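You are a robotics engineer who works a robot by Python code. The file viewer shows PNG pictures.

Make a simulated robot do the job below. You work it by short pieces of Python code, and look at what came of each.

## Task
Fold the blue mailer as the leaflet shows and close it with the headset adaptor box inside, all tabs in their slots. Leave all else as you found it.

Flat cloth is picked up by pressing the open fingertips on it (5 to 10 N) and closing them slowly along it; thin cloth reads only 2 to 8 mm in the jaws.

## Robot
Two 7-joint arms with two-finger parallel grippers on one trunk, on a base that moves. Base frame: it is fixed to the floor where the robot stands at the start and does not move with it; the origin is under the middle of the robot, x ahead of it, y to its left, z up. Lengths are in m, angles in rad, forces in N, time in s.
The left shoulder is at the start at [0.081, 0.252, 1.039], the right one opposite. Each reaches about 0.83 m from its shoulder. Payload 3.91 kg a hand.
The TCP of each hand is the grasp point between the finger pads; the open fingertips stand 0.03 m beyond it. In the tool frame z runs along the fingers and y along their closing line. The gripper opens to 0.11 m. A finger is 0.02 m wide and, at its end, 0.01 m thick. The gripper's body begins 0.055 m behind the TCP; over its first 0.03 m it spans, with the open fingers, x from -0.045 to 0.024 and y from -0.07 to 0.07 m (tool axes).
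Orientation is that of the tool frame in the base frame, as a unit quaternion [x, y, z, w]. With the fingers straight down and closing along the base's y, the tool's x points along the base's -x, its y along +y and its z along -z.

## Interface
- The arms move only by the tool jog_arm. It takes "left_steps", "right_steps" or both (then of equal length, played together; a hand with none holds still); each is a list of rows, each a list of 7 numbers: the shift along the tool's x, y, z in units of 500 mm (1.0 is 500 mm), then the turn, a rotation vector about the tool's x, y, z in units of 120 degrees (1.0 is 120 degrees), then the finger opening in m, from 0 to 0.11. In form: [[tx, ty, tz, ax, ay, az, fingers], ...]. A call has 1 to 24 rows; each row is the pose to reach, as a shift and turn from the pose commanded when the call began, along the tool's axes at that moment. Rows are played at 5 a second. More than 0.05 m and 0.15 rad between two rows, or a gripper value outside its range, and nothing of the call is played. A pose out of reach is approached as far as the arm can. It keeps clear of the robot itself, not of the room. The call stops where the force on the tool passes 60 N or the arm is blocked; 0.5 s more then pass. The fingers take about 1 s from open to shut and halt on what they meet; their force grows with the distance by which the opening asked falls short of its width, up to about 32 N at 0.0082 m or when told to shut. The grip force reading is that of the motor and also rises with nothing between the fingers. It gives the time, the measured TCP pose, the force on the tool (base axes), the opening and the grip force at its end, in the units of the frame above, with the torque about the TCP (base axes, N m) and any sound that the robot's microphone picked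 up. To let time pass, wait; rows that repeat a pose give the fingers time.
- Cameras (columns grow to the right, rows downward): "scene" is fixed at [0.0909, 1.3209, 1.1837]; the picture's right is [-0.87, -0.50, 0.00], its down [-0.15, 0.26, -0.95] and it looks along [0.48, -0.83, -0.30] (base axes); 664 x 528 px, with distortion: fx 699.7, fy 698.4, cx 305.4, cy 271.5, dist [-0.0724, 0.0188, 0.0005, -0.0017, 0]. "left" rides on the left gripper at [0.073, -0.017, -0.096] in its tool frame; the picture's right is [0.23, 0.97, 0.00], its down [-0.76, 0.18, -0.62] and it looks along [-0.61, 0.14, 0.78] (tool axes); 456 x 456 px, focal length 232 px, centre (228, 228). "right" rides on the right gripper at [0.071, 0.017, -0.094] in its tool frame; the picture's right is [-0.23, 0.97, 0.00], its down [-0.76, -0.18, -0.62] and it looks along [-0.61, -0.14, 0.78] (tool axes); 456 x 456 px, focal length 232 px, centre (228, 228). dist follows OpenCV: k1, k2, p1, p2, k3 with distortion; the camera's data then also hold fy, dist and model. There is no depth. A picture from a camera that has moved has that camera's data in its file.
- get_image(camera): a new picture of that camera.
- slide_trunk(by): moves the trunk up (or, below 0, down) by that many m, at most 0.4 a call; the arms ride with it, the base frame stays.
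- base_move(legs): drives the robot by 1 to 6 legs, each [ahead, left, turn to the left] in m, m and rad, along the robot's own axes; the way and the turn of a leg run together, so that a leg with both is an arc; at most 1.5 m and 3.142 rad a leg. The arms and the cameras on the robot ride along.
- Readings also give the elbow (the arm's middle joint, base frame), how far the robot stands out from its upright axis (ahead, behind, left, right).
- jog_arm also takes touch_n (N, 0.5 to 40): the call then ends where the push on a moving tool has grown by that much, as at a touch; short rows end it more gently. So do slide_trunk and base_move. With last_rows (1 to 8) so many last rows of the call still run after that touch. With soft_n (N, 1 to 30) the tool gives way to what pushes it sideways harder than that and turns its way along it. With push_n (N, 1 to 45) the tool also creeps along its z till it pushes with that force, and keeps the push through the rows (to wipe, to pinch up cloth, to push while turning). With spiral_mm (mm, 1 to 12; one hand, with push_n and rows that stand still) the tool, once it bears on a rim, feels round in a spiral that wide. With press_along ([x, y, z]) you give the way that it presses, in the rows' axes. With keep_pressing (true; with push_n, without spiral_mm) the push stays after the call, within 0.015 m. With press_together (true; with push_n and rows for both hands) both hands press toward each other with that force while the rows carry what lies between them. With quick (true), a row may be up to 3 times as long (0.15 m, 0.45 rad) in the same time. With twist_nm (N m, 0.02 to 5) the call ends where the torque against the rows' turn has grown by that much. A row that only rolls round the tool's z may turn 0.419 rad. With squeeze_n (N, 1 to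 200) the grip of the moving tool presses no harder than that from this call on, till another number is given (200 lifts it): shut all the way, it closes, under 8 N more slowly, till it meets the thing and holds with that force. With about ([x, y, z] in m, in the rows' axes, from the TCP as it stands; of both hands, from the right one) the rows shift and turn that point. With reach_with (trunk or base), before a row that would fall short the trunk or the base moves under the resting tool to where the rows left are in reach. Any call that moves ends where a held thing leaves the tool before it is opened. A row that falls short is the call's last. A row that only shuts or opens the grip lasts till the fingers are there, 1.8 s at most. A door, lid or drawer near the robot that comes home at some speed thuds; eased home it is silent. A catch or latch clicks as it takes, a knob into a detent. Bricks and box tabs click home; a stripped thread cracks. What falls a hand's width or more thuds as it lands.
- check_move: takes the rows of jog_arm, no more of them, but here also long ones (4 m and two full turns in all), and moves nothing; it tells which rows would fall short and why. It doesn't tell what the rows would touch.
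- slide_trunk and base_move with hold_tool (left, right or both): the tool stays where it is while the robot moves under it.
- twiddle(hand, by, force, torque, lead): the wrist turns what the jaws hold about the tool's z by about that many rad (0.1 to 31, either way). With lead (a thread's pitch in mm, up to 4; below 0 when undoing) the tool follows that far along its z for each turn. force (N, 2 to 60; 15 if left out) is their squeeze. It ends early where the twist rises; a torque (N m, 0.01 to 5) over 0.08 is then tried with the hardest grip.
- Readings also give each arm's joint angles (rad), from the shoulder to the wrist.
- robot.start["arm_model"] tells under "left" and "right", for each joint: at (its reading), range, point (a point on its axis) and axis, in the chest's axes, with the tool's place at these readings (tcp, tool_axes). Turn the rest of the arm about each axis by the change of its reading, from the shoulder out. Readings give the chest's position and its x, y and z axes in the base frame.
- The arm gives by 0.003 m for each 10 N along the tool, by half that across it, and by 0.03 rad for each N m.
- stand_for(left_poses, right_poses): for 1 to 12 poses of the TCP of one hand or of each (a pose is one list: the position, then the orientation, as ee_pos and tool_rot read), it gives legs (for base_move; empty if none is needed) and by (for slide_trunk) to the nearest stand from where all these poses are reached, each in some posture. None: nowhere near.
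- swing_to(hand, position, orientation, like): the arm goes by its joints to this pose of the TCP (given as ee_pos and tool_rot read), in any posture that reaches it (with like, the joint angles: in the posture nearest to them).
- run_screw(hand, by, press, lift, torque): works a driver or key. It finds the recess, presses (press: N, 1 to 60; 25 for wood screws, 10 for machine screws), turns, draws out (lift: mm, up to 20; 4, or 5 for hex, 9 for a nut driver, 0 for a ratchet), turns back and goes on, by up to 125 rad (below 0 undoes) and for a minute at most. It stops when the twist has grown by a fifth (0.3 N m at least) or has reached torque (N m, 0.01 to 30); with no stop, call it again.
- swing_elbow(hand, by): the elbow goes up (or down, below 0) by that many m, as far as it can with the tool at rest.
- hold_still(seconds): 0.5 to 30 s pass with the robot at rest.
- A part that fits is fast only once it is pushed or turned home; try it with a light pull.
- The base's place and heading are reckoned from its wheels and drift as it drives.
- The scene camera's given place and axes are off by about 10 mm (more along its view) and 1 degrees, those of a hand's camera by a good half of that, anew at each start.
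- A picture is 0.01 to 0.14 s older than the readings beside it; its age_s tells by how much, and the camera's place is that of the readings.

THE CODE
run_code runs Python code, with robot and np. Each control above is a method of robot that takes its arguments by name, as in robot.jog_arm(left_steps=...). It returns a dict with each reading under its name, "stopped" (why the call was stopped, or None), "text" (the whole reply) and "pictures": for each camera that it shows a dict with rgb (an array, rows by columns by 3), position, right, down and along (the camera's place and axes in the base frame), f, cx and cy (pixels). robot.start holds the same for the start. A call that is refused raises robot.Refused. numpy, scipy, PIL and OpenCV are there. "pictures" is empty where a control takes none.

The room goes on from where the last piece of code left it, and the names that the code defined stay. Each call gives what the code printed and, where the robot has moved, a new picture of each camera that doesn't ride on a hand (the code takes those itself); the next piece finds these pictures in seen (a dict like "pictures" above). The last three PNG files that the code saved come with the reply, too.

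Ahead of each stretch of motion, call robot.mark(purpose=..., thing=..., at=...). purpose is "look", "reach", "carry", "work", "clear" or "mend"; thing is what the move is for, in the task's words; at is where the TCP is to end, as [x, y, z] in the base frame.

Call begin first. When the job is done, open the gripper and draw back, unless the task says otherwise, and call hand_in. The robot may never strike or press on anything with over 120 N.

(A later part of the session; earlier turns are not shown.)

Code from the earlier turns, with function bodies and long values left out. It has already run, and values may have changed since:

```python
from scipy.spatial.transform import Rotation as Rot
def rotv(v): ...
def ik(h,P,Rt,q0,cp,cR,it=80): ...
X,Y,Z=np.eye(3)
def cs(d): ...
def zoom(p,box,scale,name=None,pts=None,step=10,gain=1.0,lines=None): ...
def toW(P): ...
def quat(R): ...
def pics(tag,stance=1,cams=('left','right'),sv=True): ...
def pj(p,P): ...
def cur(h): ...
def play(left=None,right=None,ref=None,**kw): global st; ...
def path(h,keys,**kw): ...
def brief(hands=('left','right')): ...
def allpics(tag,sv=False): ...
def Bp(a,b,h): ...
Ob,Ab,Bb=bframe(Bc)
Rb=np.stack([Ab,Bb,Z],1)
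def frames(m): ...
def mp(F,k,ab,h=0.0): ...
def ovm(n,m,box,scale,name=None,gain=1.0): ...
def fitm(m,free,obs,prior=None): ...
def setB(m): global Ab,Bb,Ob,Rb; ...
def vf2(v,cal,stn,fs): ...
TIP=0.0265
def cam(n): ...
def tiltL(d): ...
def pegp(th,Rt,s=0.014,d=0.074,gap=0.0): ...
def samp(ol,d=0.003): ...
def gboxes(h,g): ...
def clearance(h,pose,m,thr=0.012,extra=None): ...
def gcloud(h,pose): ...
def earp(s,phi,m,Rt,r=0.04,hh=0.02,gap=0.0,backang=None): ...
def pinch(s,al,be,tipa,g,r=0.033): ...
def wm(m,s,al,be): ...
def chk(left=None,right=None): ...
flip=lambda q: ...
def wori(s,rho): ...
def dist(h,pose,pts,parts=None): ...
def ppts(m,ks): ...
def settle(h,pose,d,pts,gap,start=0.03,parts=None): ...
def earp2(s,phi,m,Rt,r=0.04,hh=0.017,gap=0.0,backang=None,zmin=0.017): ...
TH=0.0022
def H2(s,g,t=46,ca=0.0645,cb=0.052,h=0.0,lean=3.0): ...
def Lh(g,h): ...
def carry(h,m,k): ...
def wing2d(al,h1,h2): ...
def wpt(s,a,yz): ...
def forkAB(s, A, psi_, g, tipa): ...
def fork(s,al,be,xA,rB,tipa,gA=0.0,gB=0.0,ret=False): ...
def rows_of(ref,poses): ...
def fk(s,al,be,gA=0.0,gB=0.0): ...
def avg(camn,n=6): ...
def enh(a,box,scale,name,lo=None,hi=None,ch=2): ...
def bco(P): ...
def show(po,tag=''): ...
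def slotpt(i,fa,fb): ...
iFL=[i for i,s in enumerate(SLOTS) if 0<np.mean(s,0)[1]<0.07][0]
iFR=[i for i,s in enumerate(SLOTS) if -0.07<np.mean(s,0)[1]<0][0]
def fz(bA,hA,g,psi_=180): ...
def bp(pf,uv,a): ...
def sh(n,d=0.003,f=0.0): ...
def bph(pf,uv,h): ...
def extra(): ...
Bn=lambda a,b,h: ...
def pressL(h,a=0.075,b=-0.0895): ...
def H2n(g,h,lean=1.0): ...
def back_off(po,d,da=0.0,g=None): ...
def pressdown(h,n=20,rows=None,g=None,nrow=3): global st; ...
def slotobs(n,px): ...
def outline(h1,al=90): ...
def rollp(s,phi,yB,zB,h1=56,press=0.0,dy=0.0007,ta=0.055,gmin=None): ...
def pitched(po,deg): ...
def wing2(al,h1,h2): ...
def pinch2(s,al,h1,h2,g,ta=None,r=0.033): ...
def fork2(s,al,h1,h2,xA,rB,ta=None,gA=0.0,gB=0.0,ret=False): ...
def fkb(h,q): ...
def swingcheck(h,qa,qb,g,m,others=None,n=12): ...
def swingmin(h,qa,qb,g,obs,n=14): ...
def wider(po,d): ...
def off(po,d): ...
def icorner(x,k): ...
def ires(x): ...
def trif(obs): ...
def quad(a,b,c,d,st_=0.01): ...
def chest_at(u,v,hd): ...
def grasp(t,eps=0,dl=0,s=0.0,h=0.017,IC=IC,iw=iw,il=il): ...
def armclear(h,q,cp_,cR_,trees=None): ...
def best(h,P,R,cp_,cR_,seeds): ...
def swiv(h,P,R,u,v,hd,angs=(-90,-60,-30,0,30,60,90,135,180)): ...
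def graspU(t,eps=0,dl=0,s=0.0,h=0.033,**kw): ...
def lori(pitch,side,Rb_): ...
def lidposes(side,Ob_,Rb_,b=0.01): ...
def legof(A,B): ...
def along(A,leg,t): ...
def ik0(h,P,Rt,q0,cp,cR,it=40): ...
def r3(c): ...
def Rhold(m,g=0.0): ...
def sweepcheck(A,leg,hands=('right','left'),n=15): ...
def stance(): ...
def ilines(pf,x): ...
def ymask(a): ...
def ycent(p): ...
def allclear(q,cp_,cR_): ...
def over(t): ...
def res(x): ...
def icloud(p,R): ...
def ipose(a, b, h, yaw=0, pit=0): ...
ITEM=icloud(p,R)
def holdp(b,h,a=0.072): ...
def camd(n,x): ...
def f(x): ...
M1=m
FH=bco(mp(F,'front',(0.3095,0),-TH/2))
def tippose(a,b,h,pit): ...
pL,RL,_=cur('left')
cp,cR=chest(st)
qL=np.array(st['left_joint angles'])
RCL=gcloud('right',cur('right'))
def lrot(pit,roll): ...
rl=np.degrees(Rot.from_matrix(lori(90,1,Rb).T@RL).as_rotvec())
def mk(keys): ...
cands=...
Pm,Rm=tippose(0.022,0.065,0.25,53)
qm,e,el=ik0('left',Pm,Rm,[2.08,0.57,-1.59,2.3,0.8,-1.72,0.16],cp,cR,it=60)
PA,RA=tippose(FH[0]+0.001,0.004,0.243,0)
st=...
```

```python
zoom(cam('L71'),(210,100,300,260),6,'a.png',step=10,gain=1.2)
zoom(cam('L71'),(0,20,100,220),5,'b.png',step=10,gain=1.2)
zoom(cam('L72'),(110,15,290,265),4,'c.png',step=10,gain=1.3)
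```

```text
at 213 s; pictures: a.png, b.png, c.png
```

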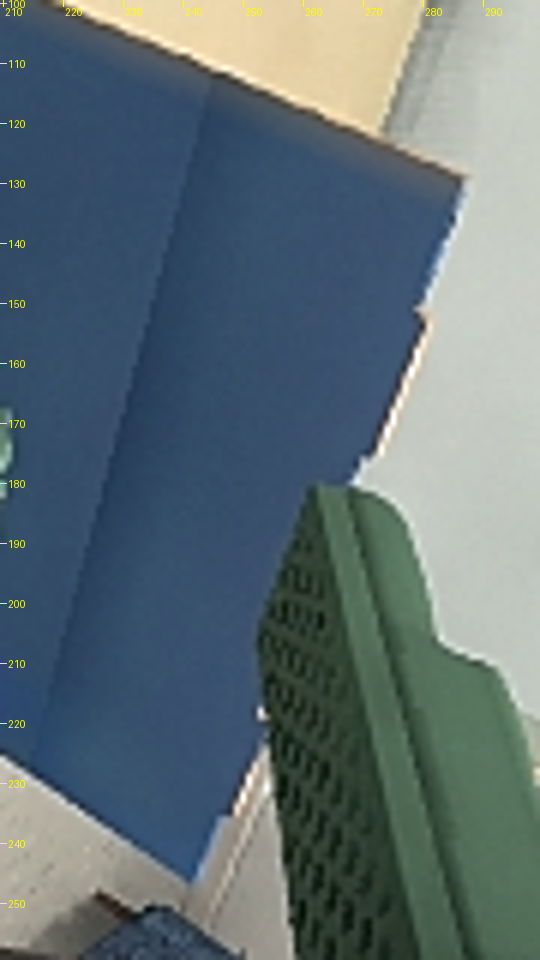

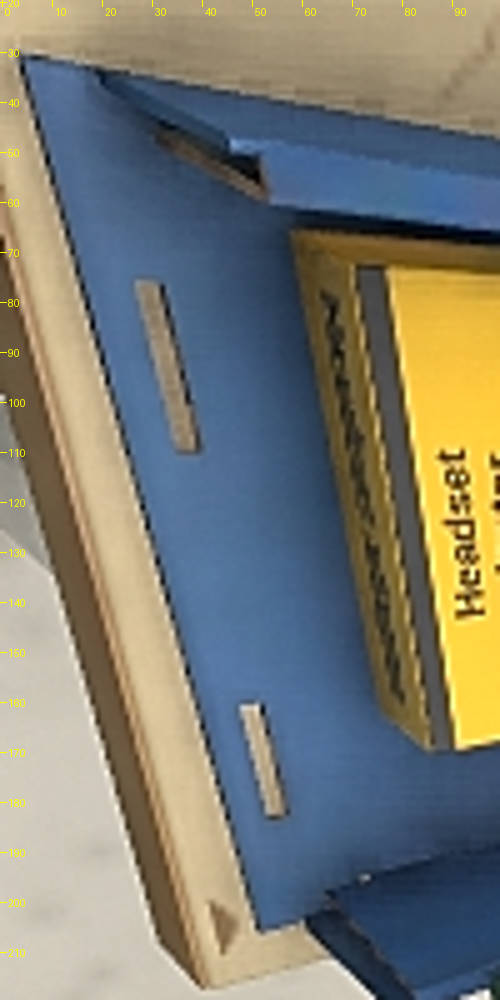

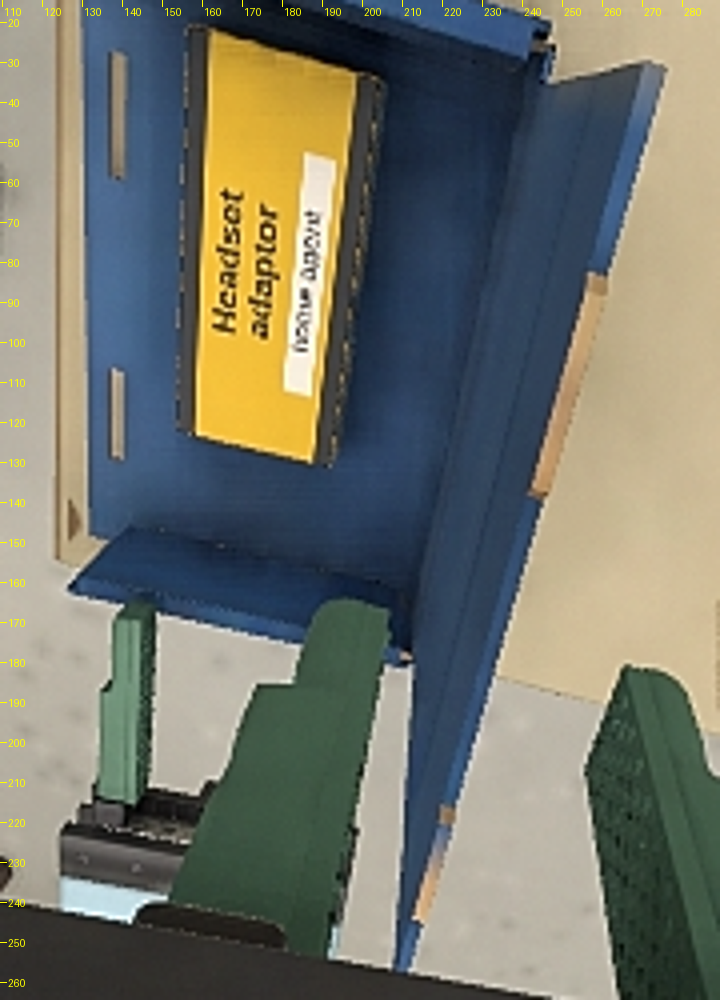

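```python
obsL=[('L71','base',(0,0.094),(4.2,30.3),0),('L71','base',(0,-0.094),(51.0,205.3),0),
('L71','base',slotpt(iFL,0,1),(26.3,75.3),0),('L71','base',slotpt(iFL,1,1),(32.0,76.0),0),('L71','base',slotpt(iFL,0,0),(34.7,110.0),0),('L71','base',slotpt(iFL,1,0),(39.8,110.0),0),
('L71','base',slotpt(iFR,0,1),(47.3,160.2),0),('L71','base',slotpt(iFR,1,1),(52.0,160.0),0),('L71','base',slotpt(iFR,0,0),(53.0,182.8),0),('L71','base',slotpt(iFR,1,0),(57.4,182.2),0),
('L71','front',(0.3593,0.0817),(286.3,128.7),0),('L71','front',(0.3593,-0.0817),(241.6,246.5),0),('L71','lid',(0.3095,0.0817),(244.8,111.3),0),('L71','lid',(0.3095,-0.0817),(214.7,227.3),0),
('L72','base',(0,-0.094),(131.7,148.2),0),('L72','base',slotpt(iFL,0,1),(136.5,27.0),0),('L72','base',slotpt(iFL,1,0),(140.7,59.3),0),('L72','base',slotpt(iFR,0,1),(136.7,106.0),0),('L72','base',slotpt(iFR,1,0),(140.3,129.8),0),
('L72','front',(0.3593,0.0817),(270.0,29.6),0),('L72','front',(0.3593,0.0817),(275.8,31.2),-TH),('L72','front',(0.3593,-0.0817),(208.0,257.0),0)]
ML=fitm(M1,['u','v','z','yaw','back','lid','front'],obsL,prior={'lid':(0,1),'front':(0,1)})
F=frames(ML);print('hinge',bco(mp(F,'front',(0.3095,0),-TH/2)),'top',bco(mp(F,'front',(0.3593,0),-TH/2)),'lid hinge',bco(mp(F,'lid',(0.188,0),-TH/2)))
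# fingertips in the left camera
pf=cam('L72');p,R,g=cur('left');print(pj(pf,np.array([p+R@np.array([sx*0.0094,sy*g/2,0.0266]) for sx,sy in[(1,1),(-1,1),(1,-1)]])),'seen (265.3,180.7),(255.3,205.5),(206.5,166.5)')
```

```text
{'u': 0.0093, 'v': 0.1134, 'z': 0.854, 'yaw': 0.0287, 'back': 87.1, 'lid': -0.0, 'front': -0.1} res [ 0.1  0.8  0.8  0.5  0.3  0.2  0.5 -0.   0.4 -0.3  0.6 -0.4  0.4  0.2  0.3 -0.3  0.4  0.3  0.2  0.  -0.7 -1.3 -0.1 -2.1  0.1 -0.8 -0.3 -0.5 -1.  -0.8 -1.
 -0.6 -1.2 -0.6 -0.9 -0.4 -1.2 -1.2  0.2  0.6 -1.4  0.4  0.6 -0.2 -0.  -0.1]
hinge [0.1439 0.0005 0.1719] top [0.1465 0.0005 0.2216] lid hinge [0.1377 0.0006 0.0505]
[[262.272  177.7302]
 [253.1779 203.0035]
 [206.2132 164.7426]] seen (265.3,180.7),(255.3,205.5),(206.5,166.5)
at 213 s; pictures: none, as the robot has not moved
```

```python
HF=np.array([0.144,0.1728]);SD=0.013
def fpose(pit,H=HF,b=0.002,sd=SD):
    c,s=cs(pit);return tippose(H[0]-s*sd,b,H[1]+c*sd,pit)
P0,R0_=fpose(0)
RCL=gcloud('right',cur('right'))
full=[(P0,R0_,0.0)]+[(*fpose(p),0.0) for p in list(range(9,109,9))+list(range(99,45,-9))]
print(chk(left=full)[:500])
for p in (0,60,90,108):
    m=dict(M1);m['front']=p+3;print(p,clearance('left',(*fpose(p),0.002),m,0.035,{'R':RCL,'item':ITEM}))
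```

```text
every row is in reach
0 fing+/front:-0.2 tip+/front:-0.2 fing-/front:0.0 tip-/front:0.0 tip+/lid:11.6 tip-/lid:11.6
60 fing+/front:-0.5 tip+/front:-0.5 fing-/front:0.3 tip-/front:0.3 tip+/lid:11.8 tip-/lid:11.9
90 fing+/front:-0.5 tip+/front:-0.5 fing-/front:0.3 tip-/front:0.3 tip-/lid:11.5 tip+/lid:12.0
108 fing+/front:-0.4 tip+/front:-0.4 fing-/front:0.2 tip-/front:0.2 tip-/lid:7.3 tip+/lid:11.5 fing-/lid:28.7 cam/wallL:34.4 fing+/lid:34.4
at 213 s; pictures: scene
```

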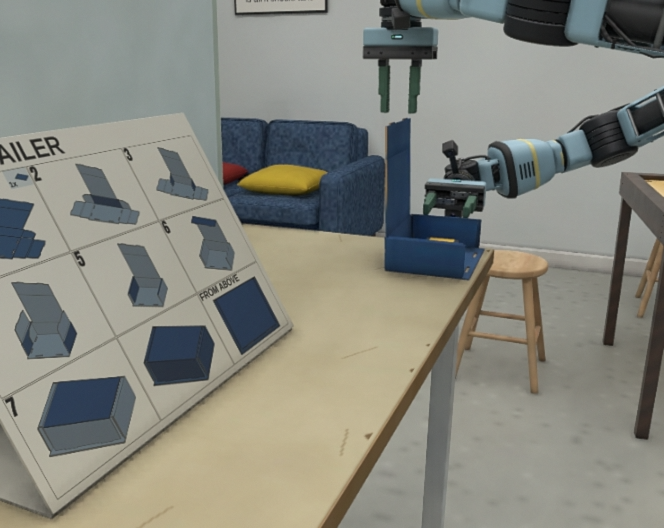

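```python
robot.mark(purpose='reach',thing='front flap of the blue mailer',at=[float(x) for x in P0])
s=path('left',[(P0+Z*0.025+Ab*0.001,R0_,0.03),(P0,R0_,0.018)],vmax=0.022)
play(left=s+[(P0,R0_,0.0)],squeeze_n=200);brief();extra();allpics('73')
p,R,g=cur('left');print('tip',bco(p+R[:,2]*TIP))
ovm('L73',ML,(0,0,456,300),2,'a.png',gain=1.3);ovm('R73',M1,(150,0,400,250),3,'b.png',gain=1.3)
```

```text
t 214.4 stopped None {}
  left W [0.1516 0.1203 1.0698] z [-0.0043 -0.0013 -1.    ] F(W) [-0.3462  1.3491  0.1   ] T [0.0, -0.02, -0.14] open 0.0023 grip 31.3 q [ 1.98  0.06 -1.43  0.85  1.52 -1.72 -0.72]
  right W [ 0.0882 -0.002   0.9199] z [-0.045   0.9946 -0.0935] F(W) [-0.2875 -4.1949 16.1   ] T [0.39, 0.16, 0.06] open 0.0603 grip 0.1 q [ 1.29  0.51 -1.21  1.08 -0.48  1.1  -1.79]
[]
tip [0.1425 0.0032 0.188 ]
at 214 s; pictures: scene, a.png, b.png
```

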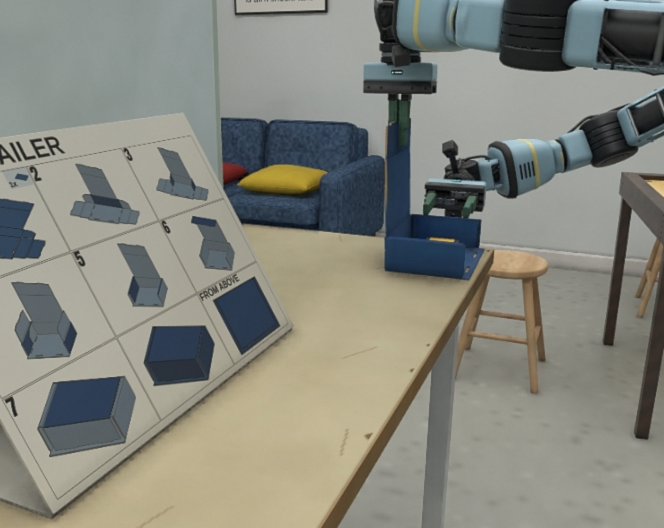

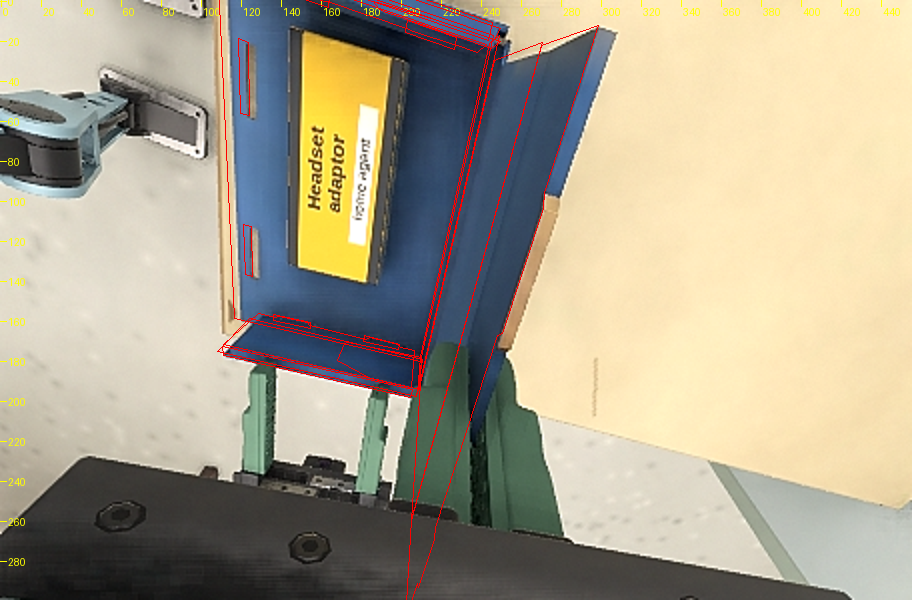

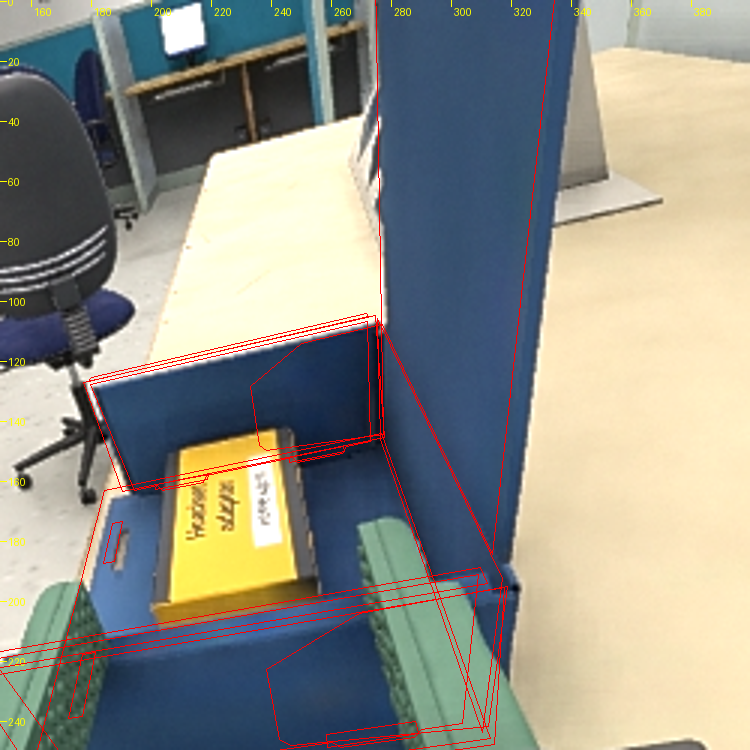

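```python
setB(ML);p,R,g=cur('left');tp=bco(p+R[:,2]*TIP);print(tp,np.degrees(Rot.from_matrix(lori(0,1,Rb).T@R).as_rotvec()))
HF=np.array([tp[0]+0.0005,0.1725]);SD=tp[2]-HF[1];bL=tp[1]
robot.mark(purpose='work',thing='front flap of the blue mailer (fold it inward)',at=[float(x) for x in fpose(108,HF,bL,SD)[0]])
s=[(*fpose(a,HF,bL,SD),0.0) for a in (4,11,18.5,26,33.5,41,48.5,55)]
play(left=s);brief();extra();refL=s[-1]
p,R,g=cur('left');print('dev',Rb.T@(p-refL[0]),np.degrees(Rot.from_matrix(refL[1].T@R).as_rotvec()))
allpics('74');zoom(S74,(340,60,560,300),4,'a.png',step=20);m=dict(ML);m['front']=58;ovm('L74',m,(0,0,456,300),2,'b.png',gain=1.3)
```

```text
[0.1424 0.0027 0.188 ] [ 0.2483 -0.0632 -0.63  ]
t 216.5 stopped None {}
  left W [0.118  0.1182 1.0527] z [ 0.8157  0.0223 -0.578 ] F(W) [-1.9518  0.5295 -0.1   ] T [-0.07, 0.3, -0.02] open 0.0022 grip 32.8 q [ 1.99  0.35 -1.73  1.84  0.63 -1.45  0.1 ]
  right W [ 0.0881 -0.0018  0.92  ] z [-0.043   0.9945 -0.0955] F(W) [-0.9895 -3.3077 15.2   ] T [0.41, 0.12, 0.01] open 0.0603 grip 0.2 q [ 1.29  0.52 -1.21  1.1  -0.49  1.09 -1.78]
[]
dev [ 0.0003 -0.001   0.0008] [ 0.3132 -0.063  -0.0488]
at 216 s; pictures: scene, a.png, b.png
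```

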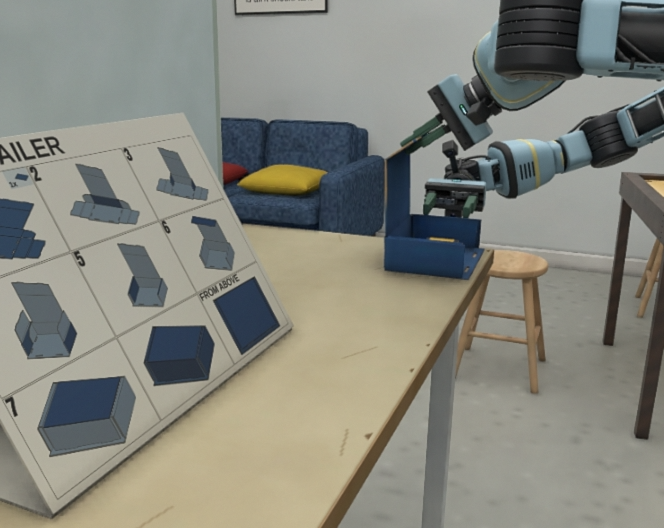

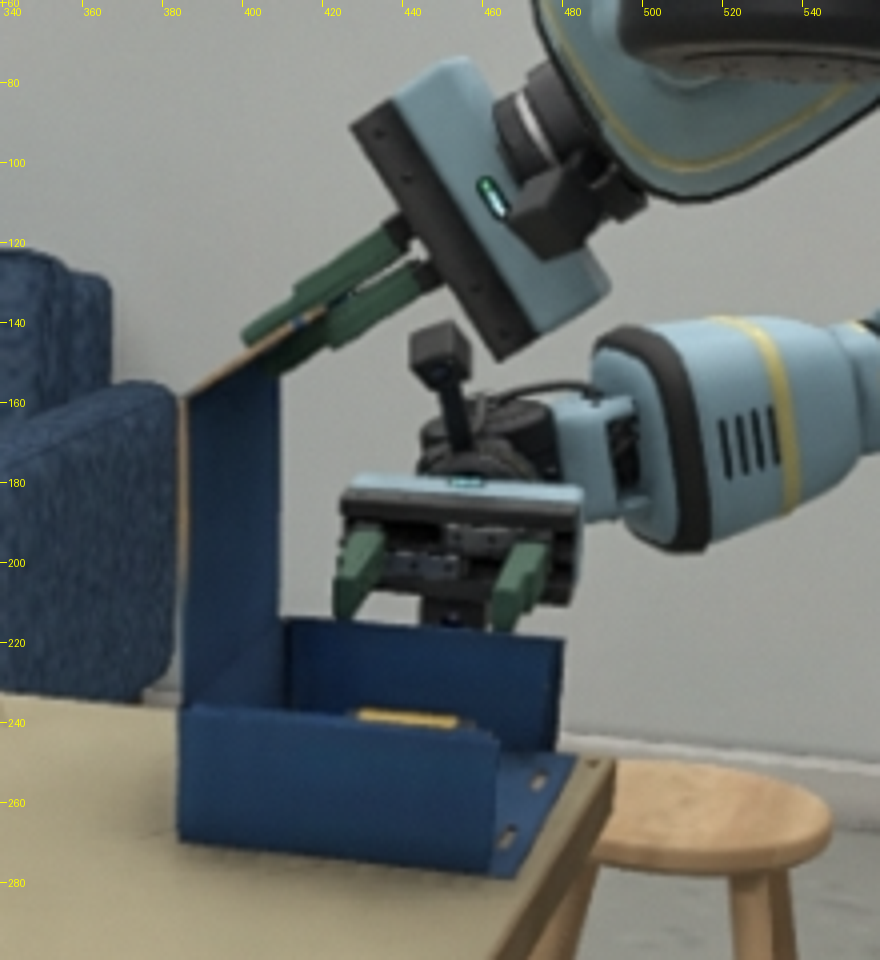

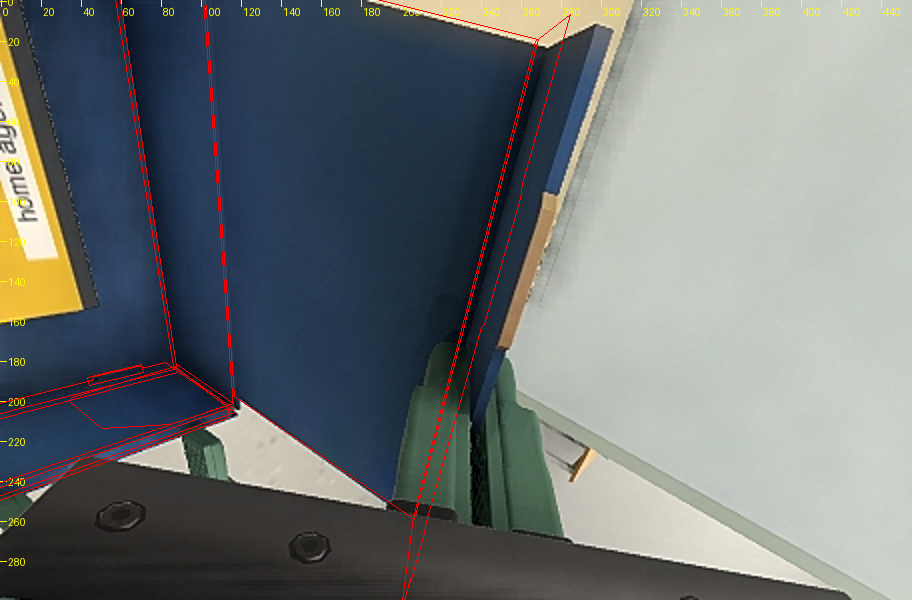

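```python
s=[(*fpose(a,HF,bL,SD),0.0) for a in (60,67.5,75,82.5,90,97,103,108)]
play(left=s,ref={'left':refL});brief();extra();refL=s[-1]
p,R,g=cur('left');print('dev',Rb.T@(p-refL[0]),np.degrees(Rot.from_matrix(refL[1].T@R).as_rotvec()))
allpics('75');zoom(S75,(340,60,560,300),4,'a.png',step=20);m=dict(ML);m['front']=111;ovm('L75',m,(0,0,456,300),2,'b.png',gain=1.3)
```

```text
t 218.4 stopped None {}
  left W [0.1132 0.1185 1.0144] z [0.9503 0.0148 0.311 ] F(W) [-1.7763  0.3077  0.1   ] T [0.03, 0.19, -0.31] open 0.0022 grip 32.0 q [ 1.74  0.22 -2.1   1.67 -0.53 -1.76  0.5 ]
  right W [ 0.0884 -0.0017  0.9198] z [-0.0469  0.9945 -0.0937] F(W) [ 1.4175 -3.3868 16.4   ] T [0.4, 0.12, 0.02] open 0.0603 grip 0.0 q [ 1.29  0.51 -1.21  1.08 -0.48  1.1  -1.79]
[]
dev [ 0.0011 -0.0006 -0.0004] [-0.1177 -0.7158 -0.1574]
at 218 s; pictures: scene, a.png, b.png
```

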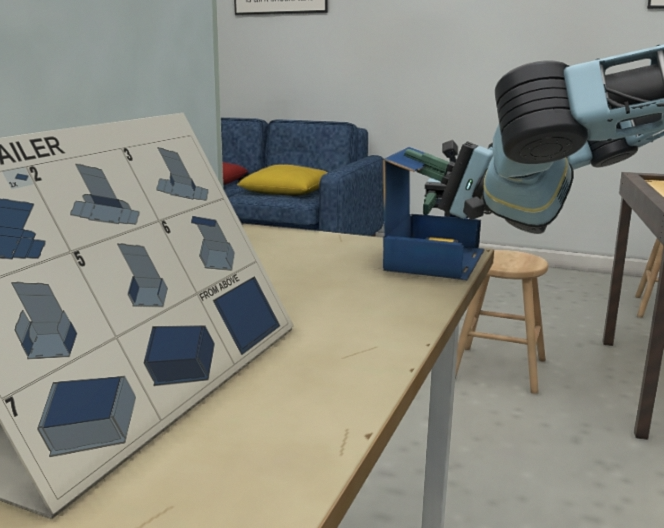

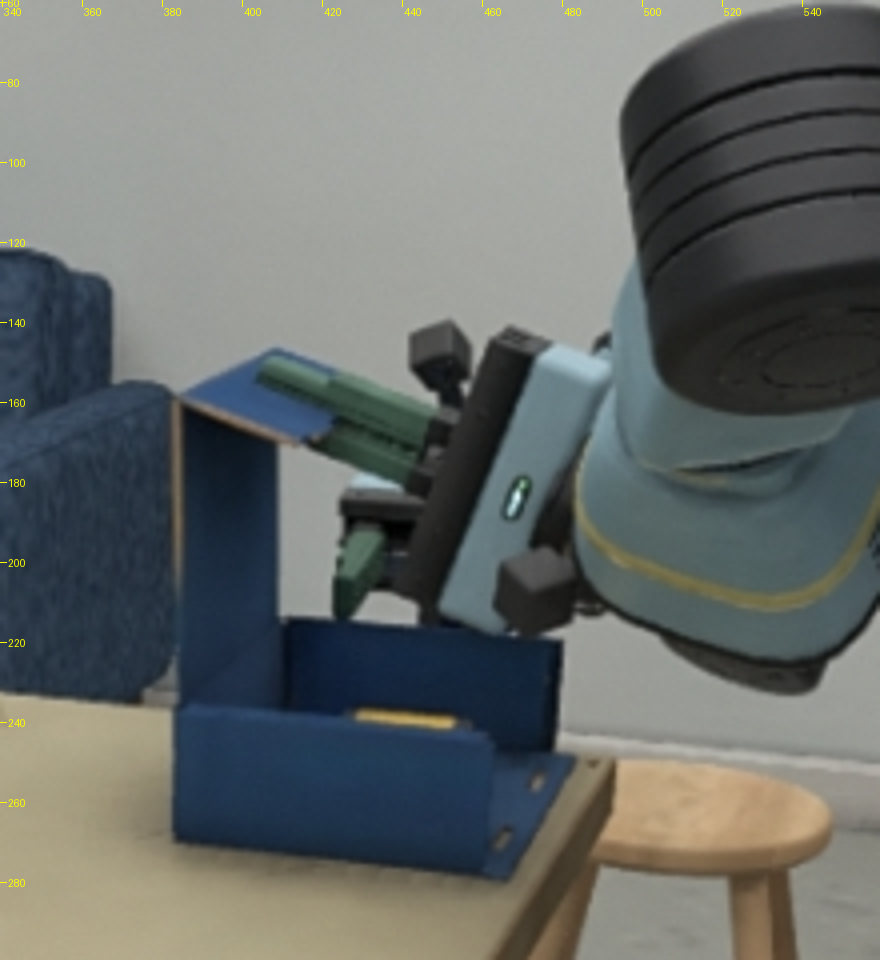

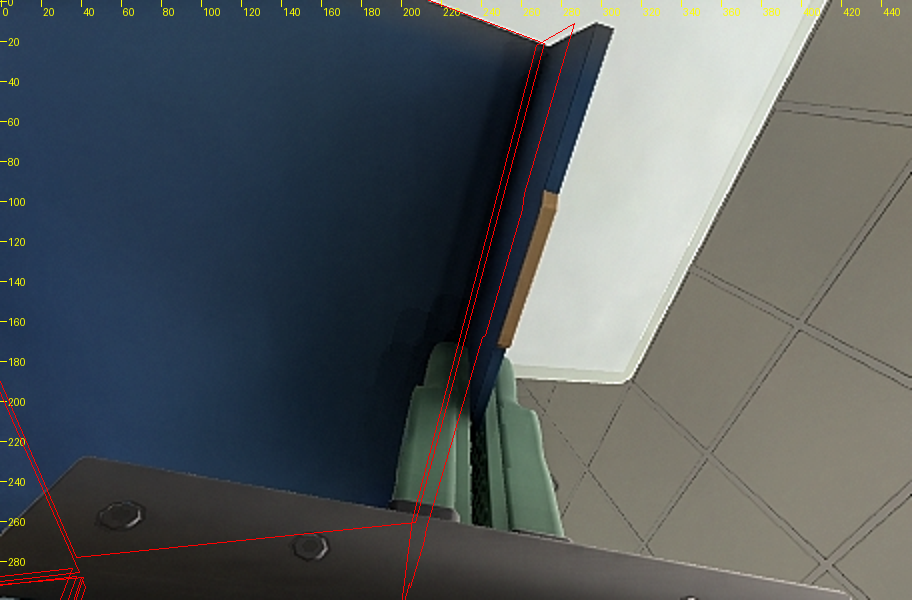

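```python
def rear(a,h,p,g,b=0.002):
    c,s=cs(p);P,R=tippose(a-g/2*c,b,h-g/2*s,p);return P,R,g
def onpad(C,p,s,off,g,b=0.002):
    c,sn=cs(p);return rear(C[0]+s*sn+off*c,C[1]-s*c+off*sn,p,g,b)
C0=np.array([0.1455,0.1732])
s1=[(*fpose(a,HF,bL,SD),g) for a,g in((103,0),(95.5,0),(88,0.015),(80.5,0.035),(73,0.055),(65.5,0.075),(58,0.088))]
s1+=[onpad(C0,50.5,-0.008,0.036,0.088),onpad(C0,43,0.005,0.024,0.088),onpad(C0,35.5,0.016,0.013,0.088),onpad(C0,30,0.021,0.007,0.088)]
m=dict(ML);m['front']=55
pp=cur('left')[0]
for ps in s1: print(bco(ps[0]).round(3),'%.3f'%np.linalg.norm(ps[0]-pp),clearance('left',ps,m,0.02));pp=ps[0]
def lidpose(phi,H,p=30,s=0.021,g=0.088,b=0.002,off=0.0):
    c,sn=cs(phi);d=np.array([-c,sn]);n=np.array([sn,c]);C=np.array(H)+0.1215*d+(0.0011+off)*n
    if phi>90-p: return onpad(C,p,s,0,g,b)
    T=C-s*d;return rear(T[0],T[1],p,g,b)
s2=[lidpose(ph,(0.1365,0.052)) for ph in (88,79,69,59,49,39,29,19,10,4)]
print(chk(left=s1+s2)[:400])
for ph,ps in zip((88,79,69,59,49,39,29,19,10,4),s2):
    m.update(back=88.5,lid=91.5-ph);print(ph,bco(ps[0]).round(3),clearance('left',ps,m,0.02,{'R':RCL}))
```

```text
[0.102 0.003 0.163] 0.004 tip+/front:4.8 tip-/front:11.1 tip-/lid:12.1 tip+/lid:14.8
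[0.101 0.003 0.168] 0.005 tip+/front:2.6 tip-/front:9.7 tip-/lid:13.8 tip+/lid:15.2 fing+/front:16.4
[0.101 0.003 0.174] 0.005 tip+/front:-4.0 fing+/front:5.2 tip-/front:14.2 tip-/lid:15.1 tip+/lid:17.3
[0.101 0.003 0.179] 0.005 fing+/front:-3.8 tip+/front:-3.1 tip-/lid:17.4
[0.103 0.003 0.185] 0.005 fing+/front:8.9 tip+/front:10.0
[0.105 0.003 0.19 ] 0.005 
[0.107 0.003 0.195] 0.005 
[0.114 0.002 0.189] 0.009 
[0.116 0.002 0.175] 0.014 
[0.114 0.002 0.164] 0.012 tip+/front:14.0 tip+/lid:14.0 body/front:15.1 fing+/front:15.9 fing+/lid:16.3
[0.111 0.002 0.159] 0.006 tip+/front:8.0 tip+/lid:8.0 fing+/front:8.8 fing+/lid:8.8 body/front:12.2 mod/front:19.8
every row is in reach
88 [0.093 0.002 0.156] tip+/front:0.7 tip+/lid:0.7 fing+/front:2.4 fing+/lid:3.4 body/front:14.2
79 [0.074 0.002 0.154] tip+/front:0.7 tip+/lid:0.7 fing+/front:3.0 fing+/lid:3.6 body/front:18.4
69 [0.053 0.002 0.149] tip+/front:0.8 tip+/lid:0.8 fing+/front:3.6 fing+/lid:3.8
59 [0.034 0.002 0.14 ] tip+/lid:0.8 tip+/front:1.2 fing+/front:4.1 fing+/lid:4.1
49 [0.02  0.002 0.13 ] tip+/lid:1.1 tip+/front:4.8 fing+/front:6.8 fing+/lid:6.8
39 [0.008 0.002 0.117] tip+/lid:1.3 tip+/front:8.3 fing+/front:10.3 fing+/lid:10.3
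29 [-0.002  0.002  0.103] tip+/lid:1.5 tip+/front:11.5 fing+/front:13.9 fing+/lid:13.9
19 [-0.01   0.002  0.087] tip+/lid:1.6 tip+/front:14.3 fing+/lid:17.5 fing+/front:17.6
10 [-0.014  0.002  0.071] tip+/lid:1.8 tip+/front:16.5
4 [-0.015  0.002  0.061] tip+/lid:1.8 tip+/front:17.7
at 218 s; pictures: scene
```

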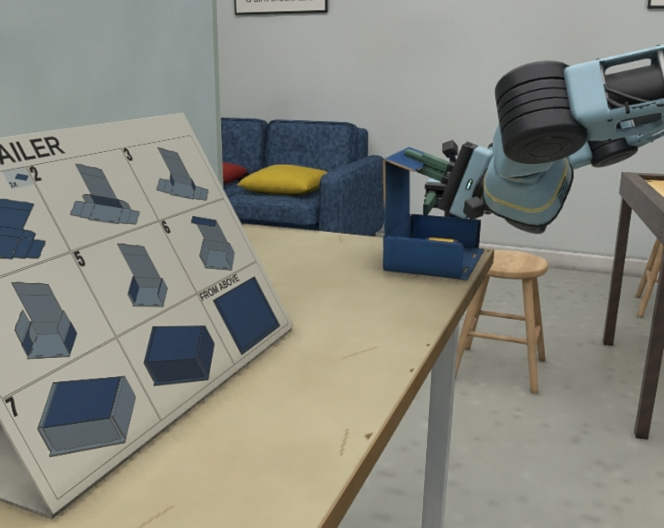

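```python
robot.mark(purpose='reach',thing='lid of the blue mailer',at=[float(x) for x in s1[-1][0]])
play(left=s1,ref={'left':refL});brief();extra();refL=s1[-1]
p,R,g=cur('left');print('dev',Rb.T@(p-refL[0]),np.degrees(Rot.from_matrix(refL[1].T@R).as_rotvec()))
allpics('76');zoom(S76,(340,60,560,300),4,'a.png',step=20);m=dict(ML);m['front']=55;ovm('L76',m,(0,0,456,300),2,'b.png',gain=1.3)
```

```text
t 221.1 stopped None {}
  left W [0.1228 0.1182 1.0145] z [ 0.5048  0.0157 -0.8631] F(W) [ 0.5844 -0.1688  0.1   ] T [-0.01, 0.0, 0.02] open 0.0877 grip 0.0 q [ 1.88  0.31 -1.56  1.59  1.01 -1.45 -0.21]
  right W [ 0.0882 -0.0018  0.9198] z [-0.0419  0.9946 -0.0945] F(W) [ 0.2092 -4.2528 14.1   ] T [0.4, 0.09, 0.04] open 0.0603 grip 0.0 q [ 1.29  0.51 -1.21  1.09 -0.49  1.09 -1.79]
[]
dev [ 0.0029 -0.0005 -0.0003] [-0.337   0.0688 -0.178 ]
at 221 s; pictures: scene, a.png, b.png
```

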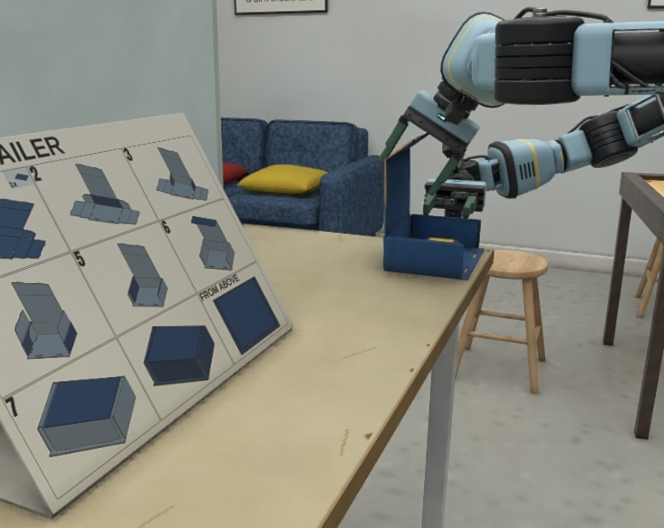

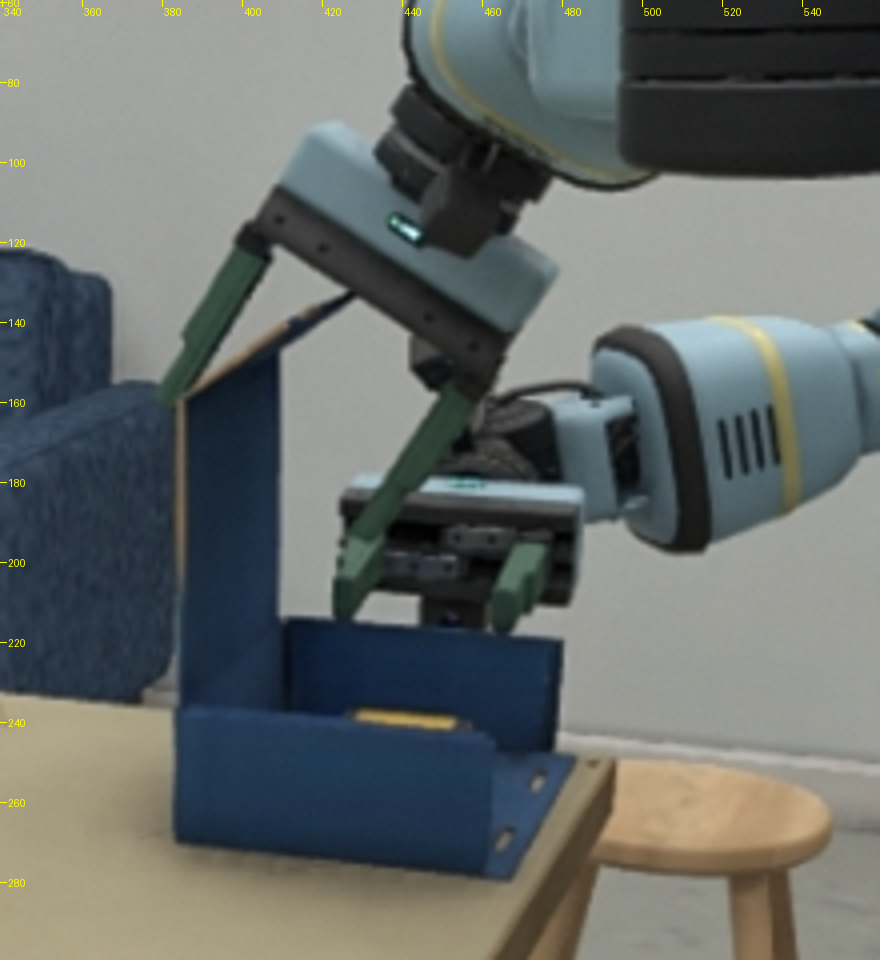

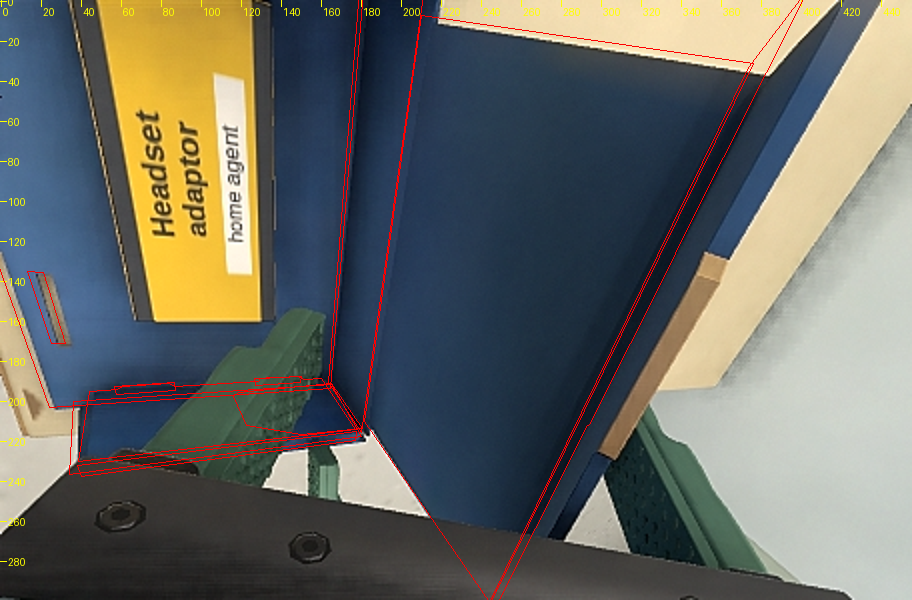

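```python
zoom(cam('L76'),(0,110,90,230),7,'a.png',step=10,gain=1.3)
zoom(cam('L76'),(200,0,440,240),4,'b.png',step=10,gain=1.5)
pf=cam('R76');pf['rgb']=avg('right',4);zoom(pf,(165,95,335,235),6,'c.png',step=10,gain=1.3)
```

```text
at 221 s; pictures: a.png, b.png, c.png
```

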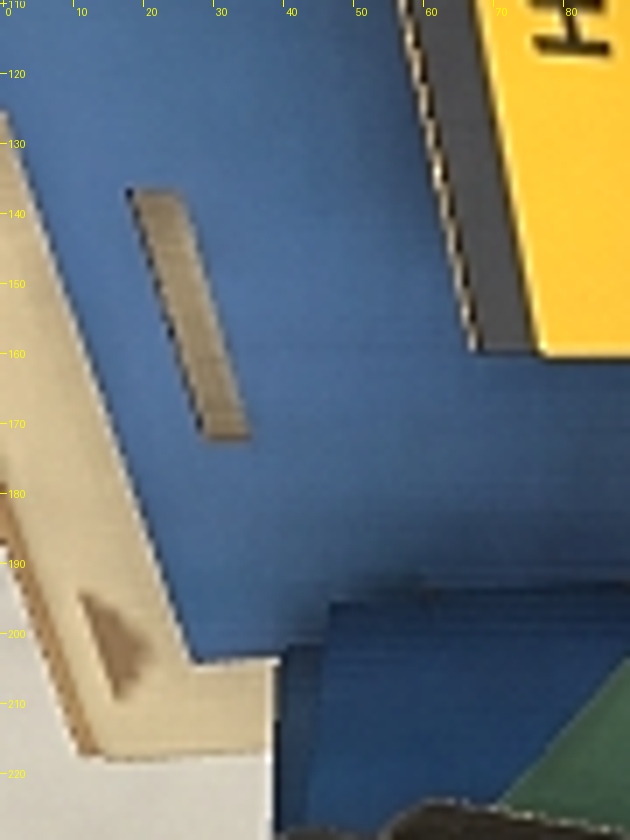

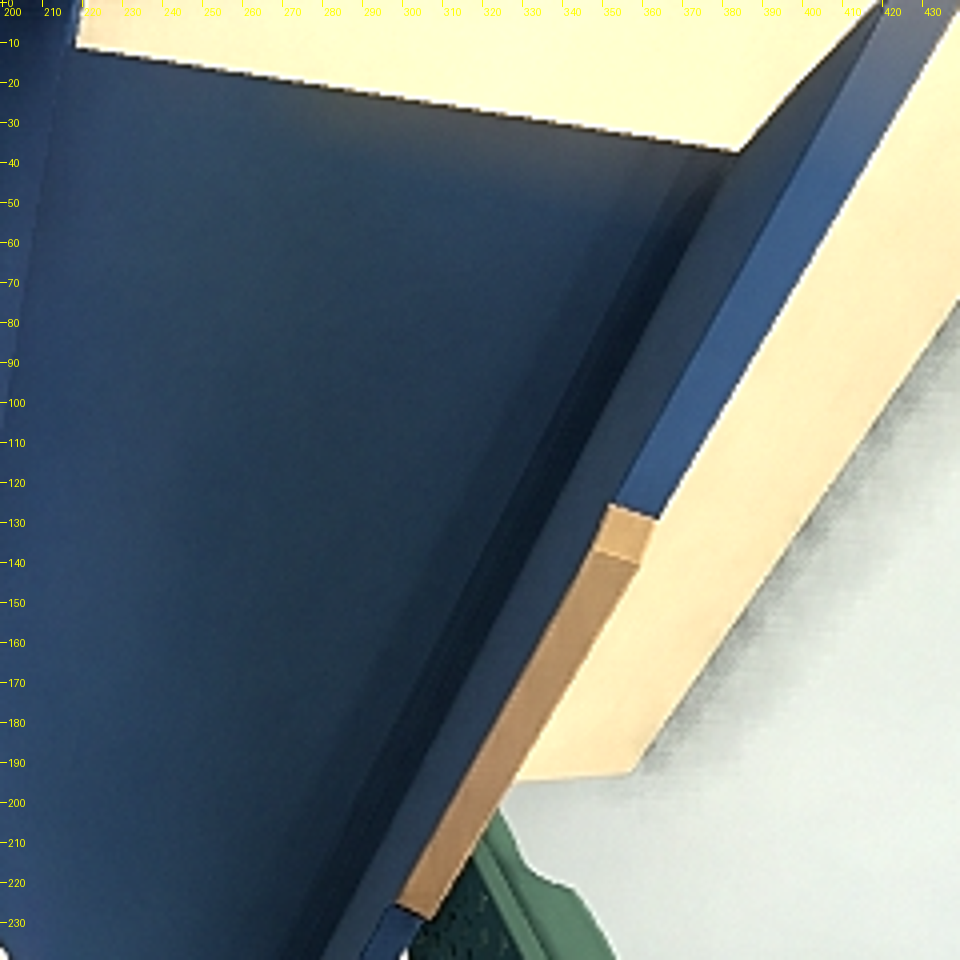

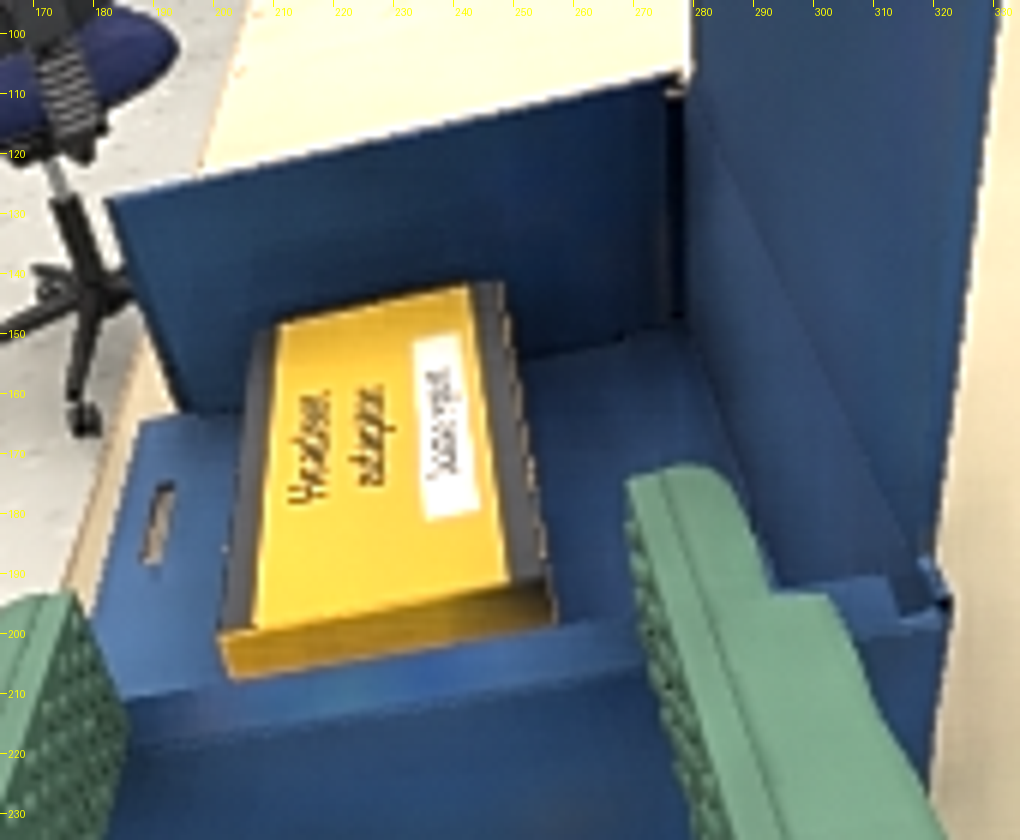

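```python
o76=[('L76','base',slotpt(iFR,0,1),(17.3,136.2),0),('L76','base',slotpt(iFR,1,1),(25.0,136.2),0),('L76','base',slotpt(iFR,0,0),(28.3,172.3),0),('L76','base',slotpt(iFR,1,0),(35.5,172.3),0),('L76','base',(0,-0.094),(27.3,204.2),0),
('L76','lid',(0.188,0.0822),(218.3,11.2),0),('L76','lid',(0.3084,0.0822),(384.0,37.3),0),
('L76','front',(0.3593,0.059),(351.8,125.2),0),('L76','front',(0.3593,0.059),(363.7,129.0),-TH),('L76','front',(0.3623,0.033),(298.3,225.2),0),('L76','front',(0.3623,0.033),(306.7,229.3),-TH)]
m=dict(ML);m['front']=56
M4=fitm(m,['u','v','z','yaw','back','lid','front'],o76,prior={'lid':(0,1),'z':(0.854,0.001)})
o76r=[('R76','base',(0,0.094),(187.7,164.5),0),('R76','base',slotpt(iFL,0,1),(190.0,174.8),0),('R76','base',slotpt(iFL,1,0),(191.3,188.3),0),('R76','wallL',(0.136,0.1465),(278.0,105.5),-TH),('R76','wallR',(0.136,-0.1465),(322.0,197.0),-TH)]
M5=fitm(M1,['u','v','z','yaw'],o76r)
```

```text
{'u': 0.0135, 'v': 0.1162, 'z': 0.8599, 'yaw': 0.0039, 'back': 90.3, 'lid': -0.3, 'front': 52.4} res [ 0.5 -0.8  0.9 -0.3 -0.3 -0.2 -0.2 -0.2 -1.8  0.3  0.6 -0.3  0.  -3.9  0.5  1.9 -1.5  1.6  0.6 -0.5 -0.2 -1.2 -0.3  5.9]
{'u': 0.0128, 'v': 0.114, 'z': 0.8516, 'yaw': 0.0346} res [-0.2 -0.6  0.3  0.   0.  -0.9 -0.6  0.4  0.3  0.5]
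at 221 s; pictures: none, as the robot has not moved
```

```python
m=dict(ML);m['front']=56;m['z']=0.8548
M4=fitm(m,['u','v','yaw','back','front'],o76[:9],prior={'yaw':(0.02,0.005)})
ML2=dict(M4);setB(ML2);F=frames(ML2);print('lid hinge',bco(mp(F,'lid',(0.188,0),-TH/2)),'flap hinge',bco(mp(F,'front',(0.3095,0),-TH/2)))
p,R,g=cur('left');print('rear tip',bco(p+R@np.array([0,g/2,TIP])))
phis=(88,80,70,60,50,40,30,20,11,5)
s2=[lidpose(ph,(0.136,0.052),b=0.0) for ph in phis]
pp=p
m=dict(ML2)
for ph,ps in zip(phis,s2):
    m.update(back=89,lid=91-ph);print(ph,bco(ps[0]).round(3),'%.3f'%np.linalg.norm(ps[0]-pp),clearance('left',ps,m,0.02,{'R':RCL}));pp=ps[0]
print(chk(left=s2)[:200])
```

```text
{'u': 0.012, 'v': 0.1135, 'yaw': 0.0237, 'back': 86.0, 'front': 56.6} res [ 0.3 -0.2  0.5  0.2  0.3 -0.4  0.1 -0.5 -0.3 -0.5 -1.9 -0.4 -0.7  1.6  2.2  0.  -1.3 -0.9  0.7]
lid hinge [0.1387 0.     0.0513] flap hinge [0.1473 0.     0.1725]
rear tip [0.1621 0.0025 0.1585]
88 [0.092 0.    0.156] 0.019 tip+/front:0.2 tip+/lid:0.2 fing+/front:1.8 fing+/lid:2.6 body/front:15.1
80 [0.075 0.    0.155] 0.017 tip+/front:0.3 tip+/lid:0.3 fing+/front:2.3 fing+/lid:2.8 body/front:18.8
70 [0.055 0.    0.149] 0.021 tip+/front:0.4 tip+/lid:0.4 fing+/front:2.9 fing+/lid:3.0
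60 [0.035 0.    0.141] 0.021 tip+/front:0.4 tip+/lid:0.4 fing+/front:3.2 fing+/lid:3.2
50 [0.021 0.    0.131] 0.018 tip+/lid:0.6 tip+/front:4.0 fing+/front:5.7 fing+/lid:5.7
40 [0.008 0.    0.118] 0.018 tip+/lid:0.8 tip+/front:7.5 fing+/front:9.2 fing+/lid:9.2
30 [-0.002  0.     0.104] 0.018 tip+/lid:1.0 tip+/front:10.7 fing+/front:12.8 fing+/lid:12.8
20 [-0.009  0.     0.088] 0.018 tip+/lid:1.1 tip+/front:13.6 fing+/lid:16.4 fing+/front:16.5
11 [-0.014  0.     0.073] 0.016 tip+/lid:1.1 tip+/front:15.8 fing+/lid:19.1 fing+/front:19.7
5 [-0.015  0.     0.063] 0.011 tip+/lid:1.2 tip+/front:17.1
every row is in reach
at 221 s; pictures: scene
```

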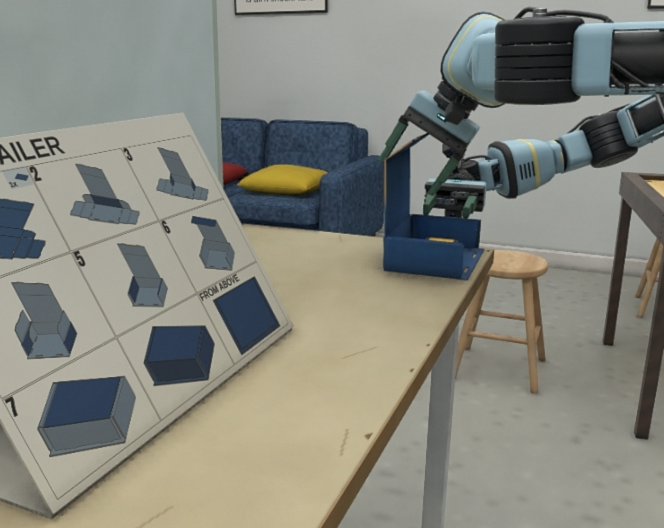

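```python
robot.mark(purpose='work',thing='lid of the blue mailer (fold it down)',at=[float(x) for x in s2[-1][0]])
p,R,g=cur('left');s2b=[((p+s2[0][0])/2,s2[0][1],0.088)]+s2
play(left=s2b);brief();extra();refL=s2b[-1]
p,R,g=cur('left');print('dev',Rb.T@(p-refL[0]),np.degrees(Rot.from_matrix(refL[1].T@R).as_rotvec()),'rear tip',bco(p+R@np.array([0,g/2,TIP])))
allpics('77');zoom(S77,(360,140,540,300),5,'a.png',step=20);m=dict(ML2);m.update(back=89,lid=86);ovm('L77',m,(0,0,456,300),2,'b.png',gain=1.3);ovm('R77',m,(130,80,350,280),4,'c.png',gain=1.3)
```

```text
t 223.8 stopped None {}
  left W [-0.0033  0.1123  0.9175] z [ 0.4998  0.013  -0.8661] F(W) [-0.4156  0.7532  1.3   ] T [-0.03, -0.06, 0.03] open 0.0878 grip 0.8 q [ 1.71  0.35 -1.7   1.99  0.78 -1.55  0.16]
  right W [ 0.0881 -0.0019  0.9198] z [-0.0419  0.9946 -0.0945] F(W) [ 0.0453 -3.9317 14.9   ] T [0.41, 0.09, 0.01] open 0.0603 grip 0.0 q [ 1.29  0.51 -1.21  1.09 -0.49  1.09 -1.78]
[]
dev [ 0.0001 -0.0008 -0.0006] [0.0054 0.066  0.2128] rear tip [ 0.036  -0.0009  0.0612]
at 224 s; pictures: scene, a.png, b.png, c.png
```

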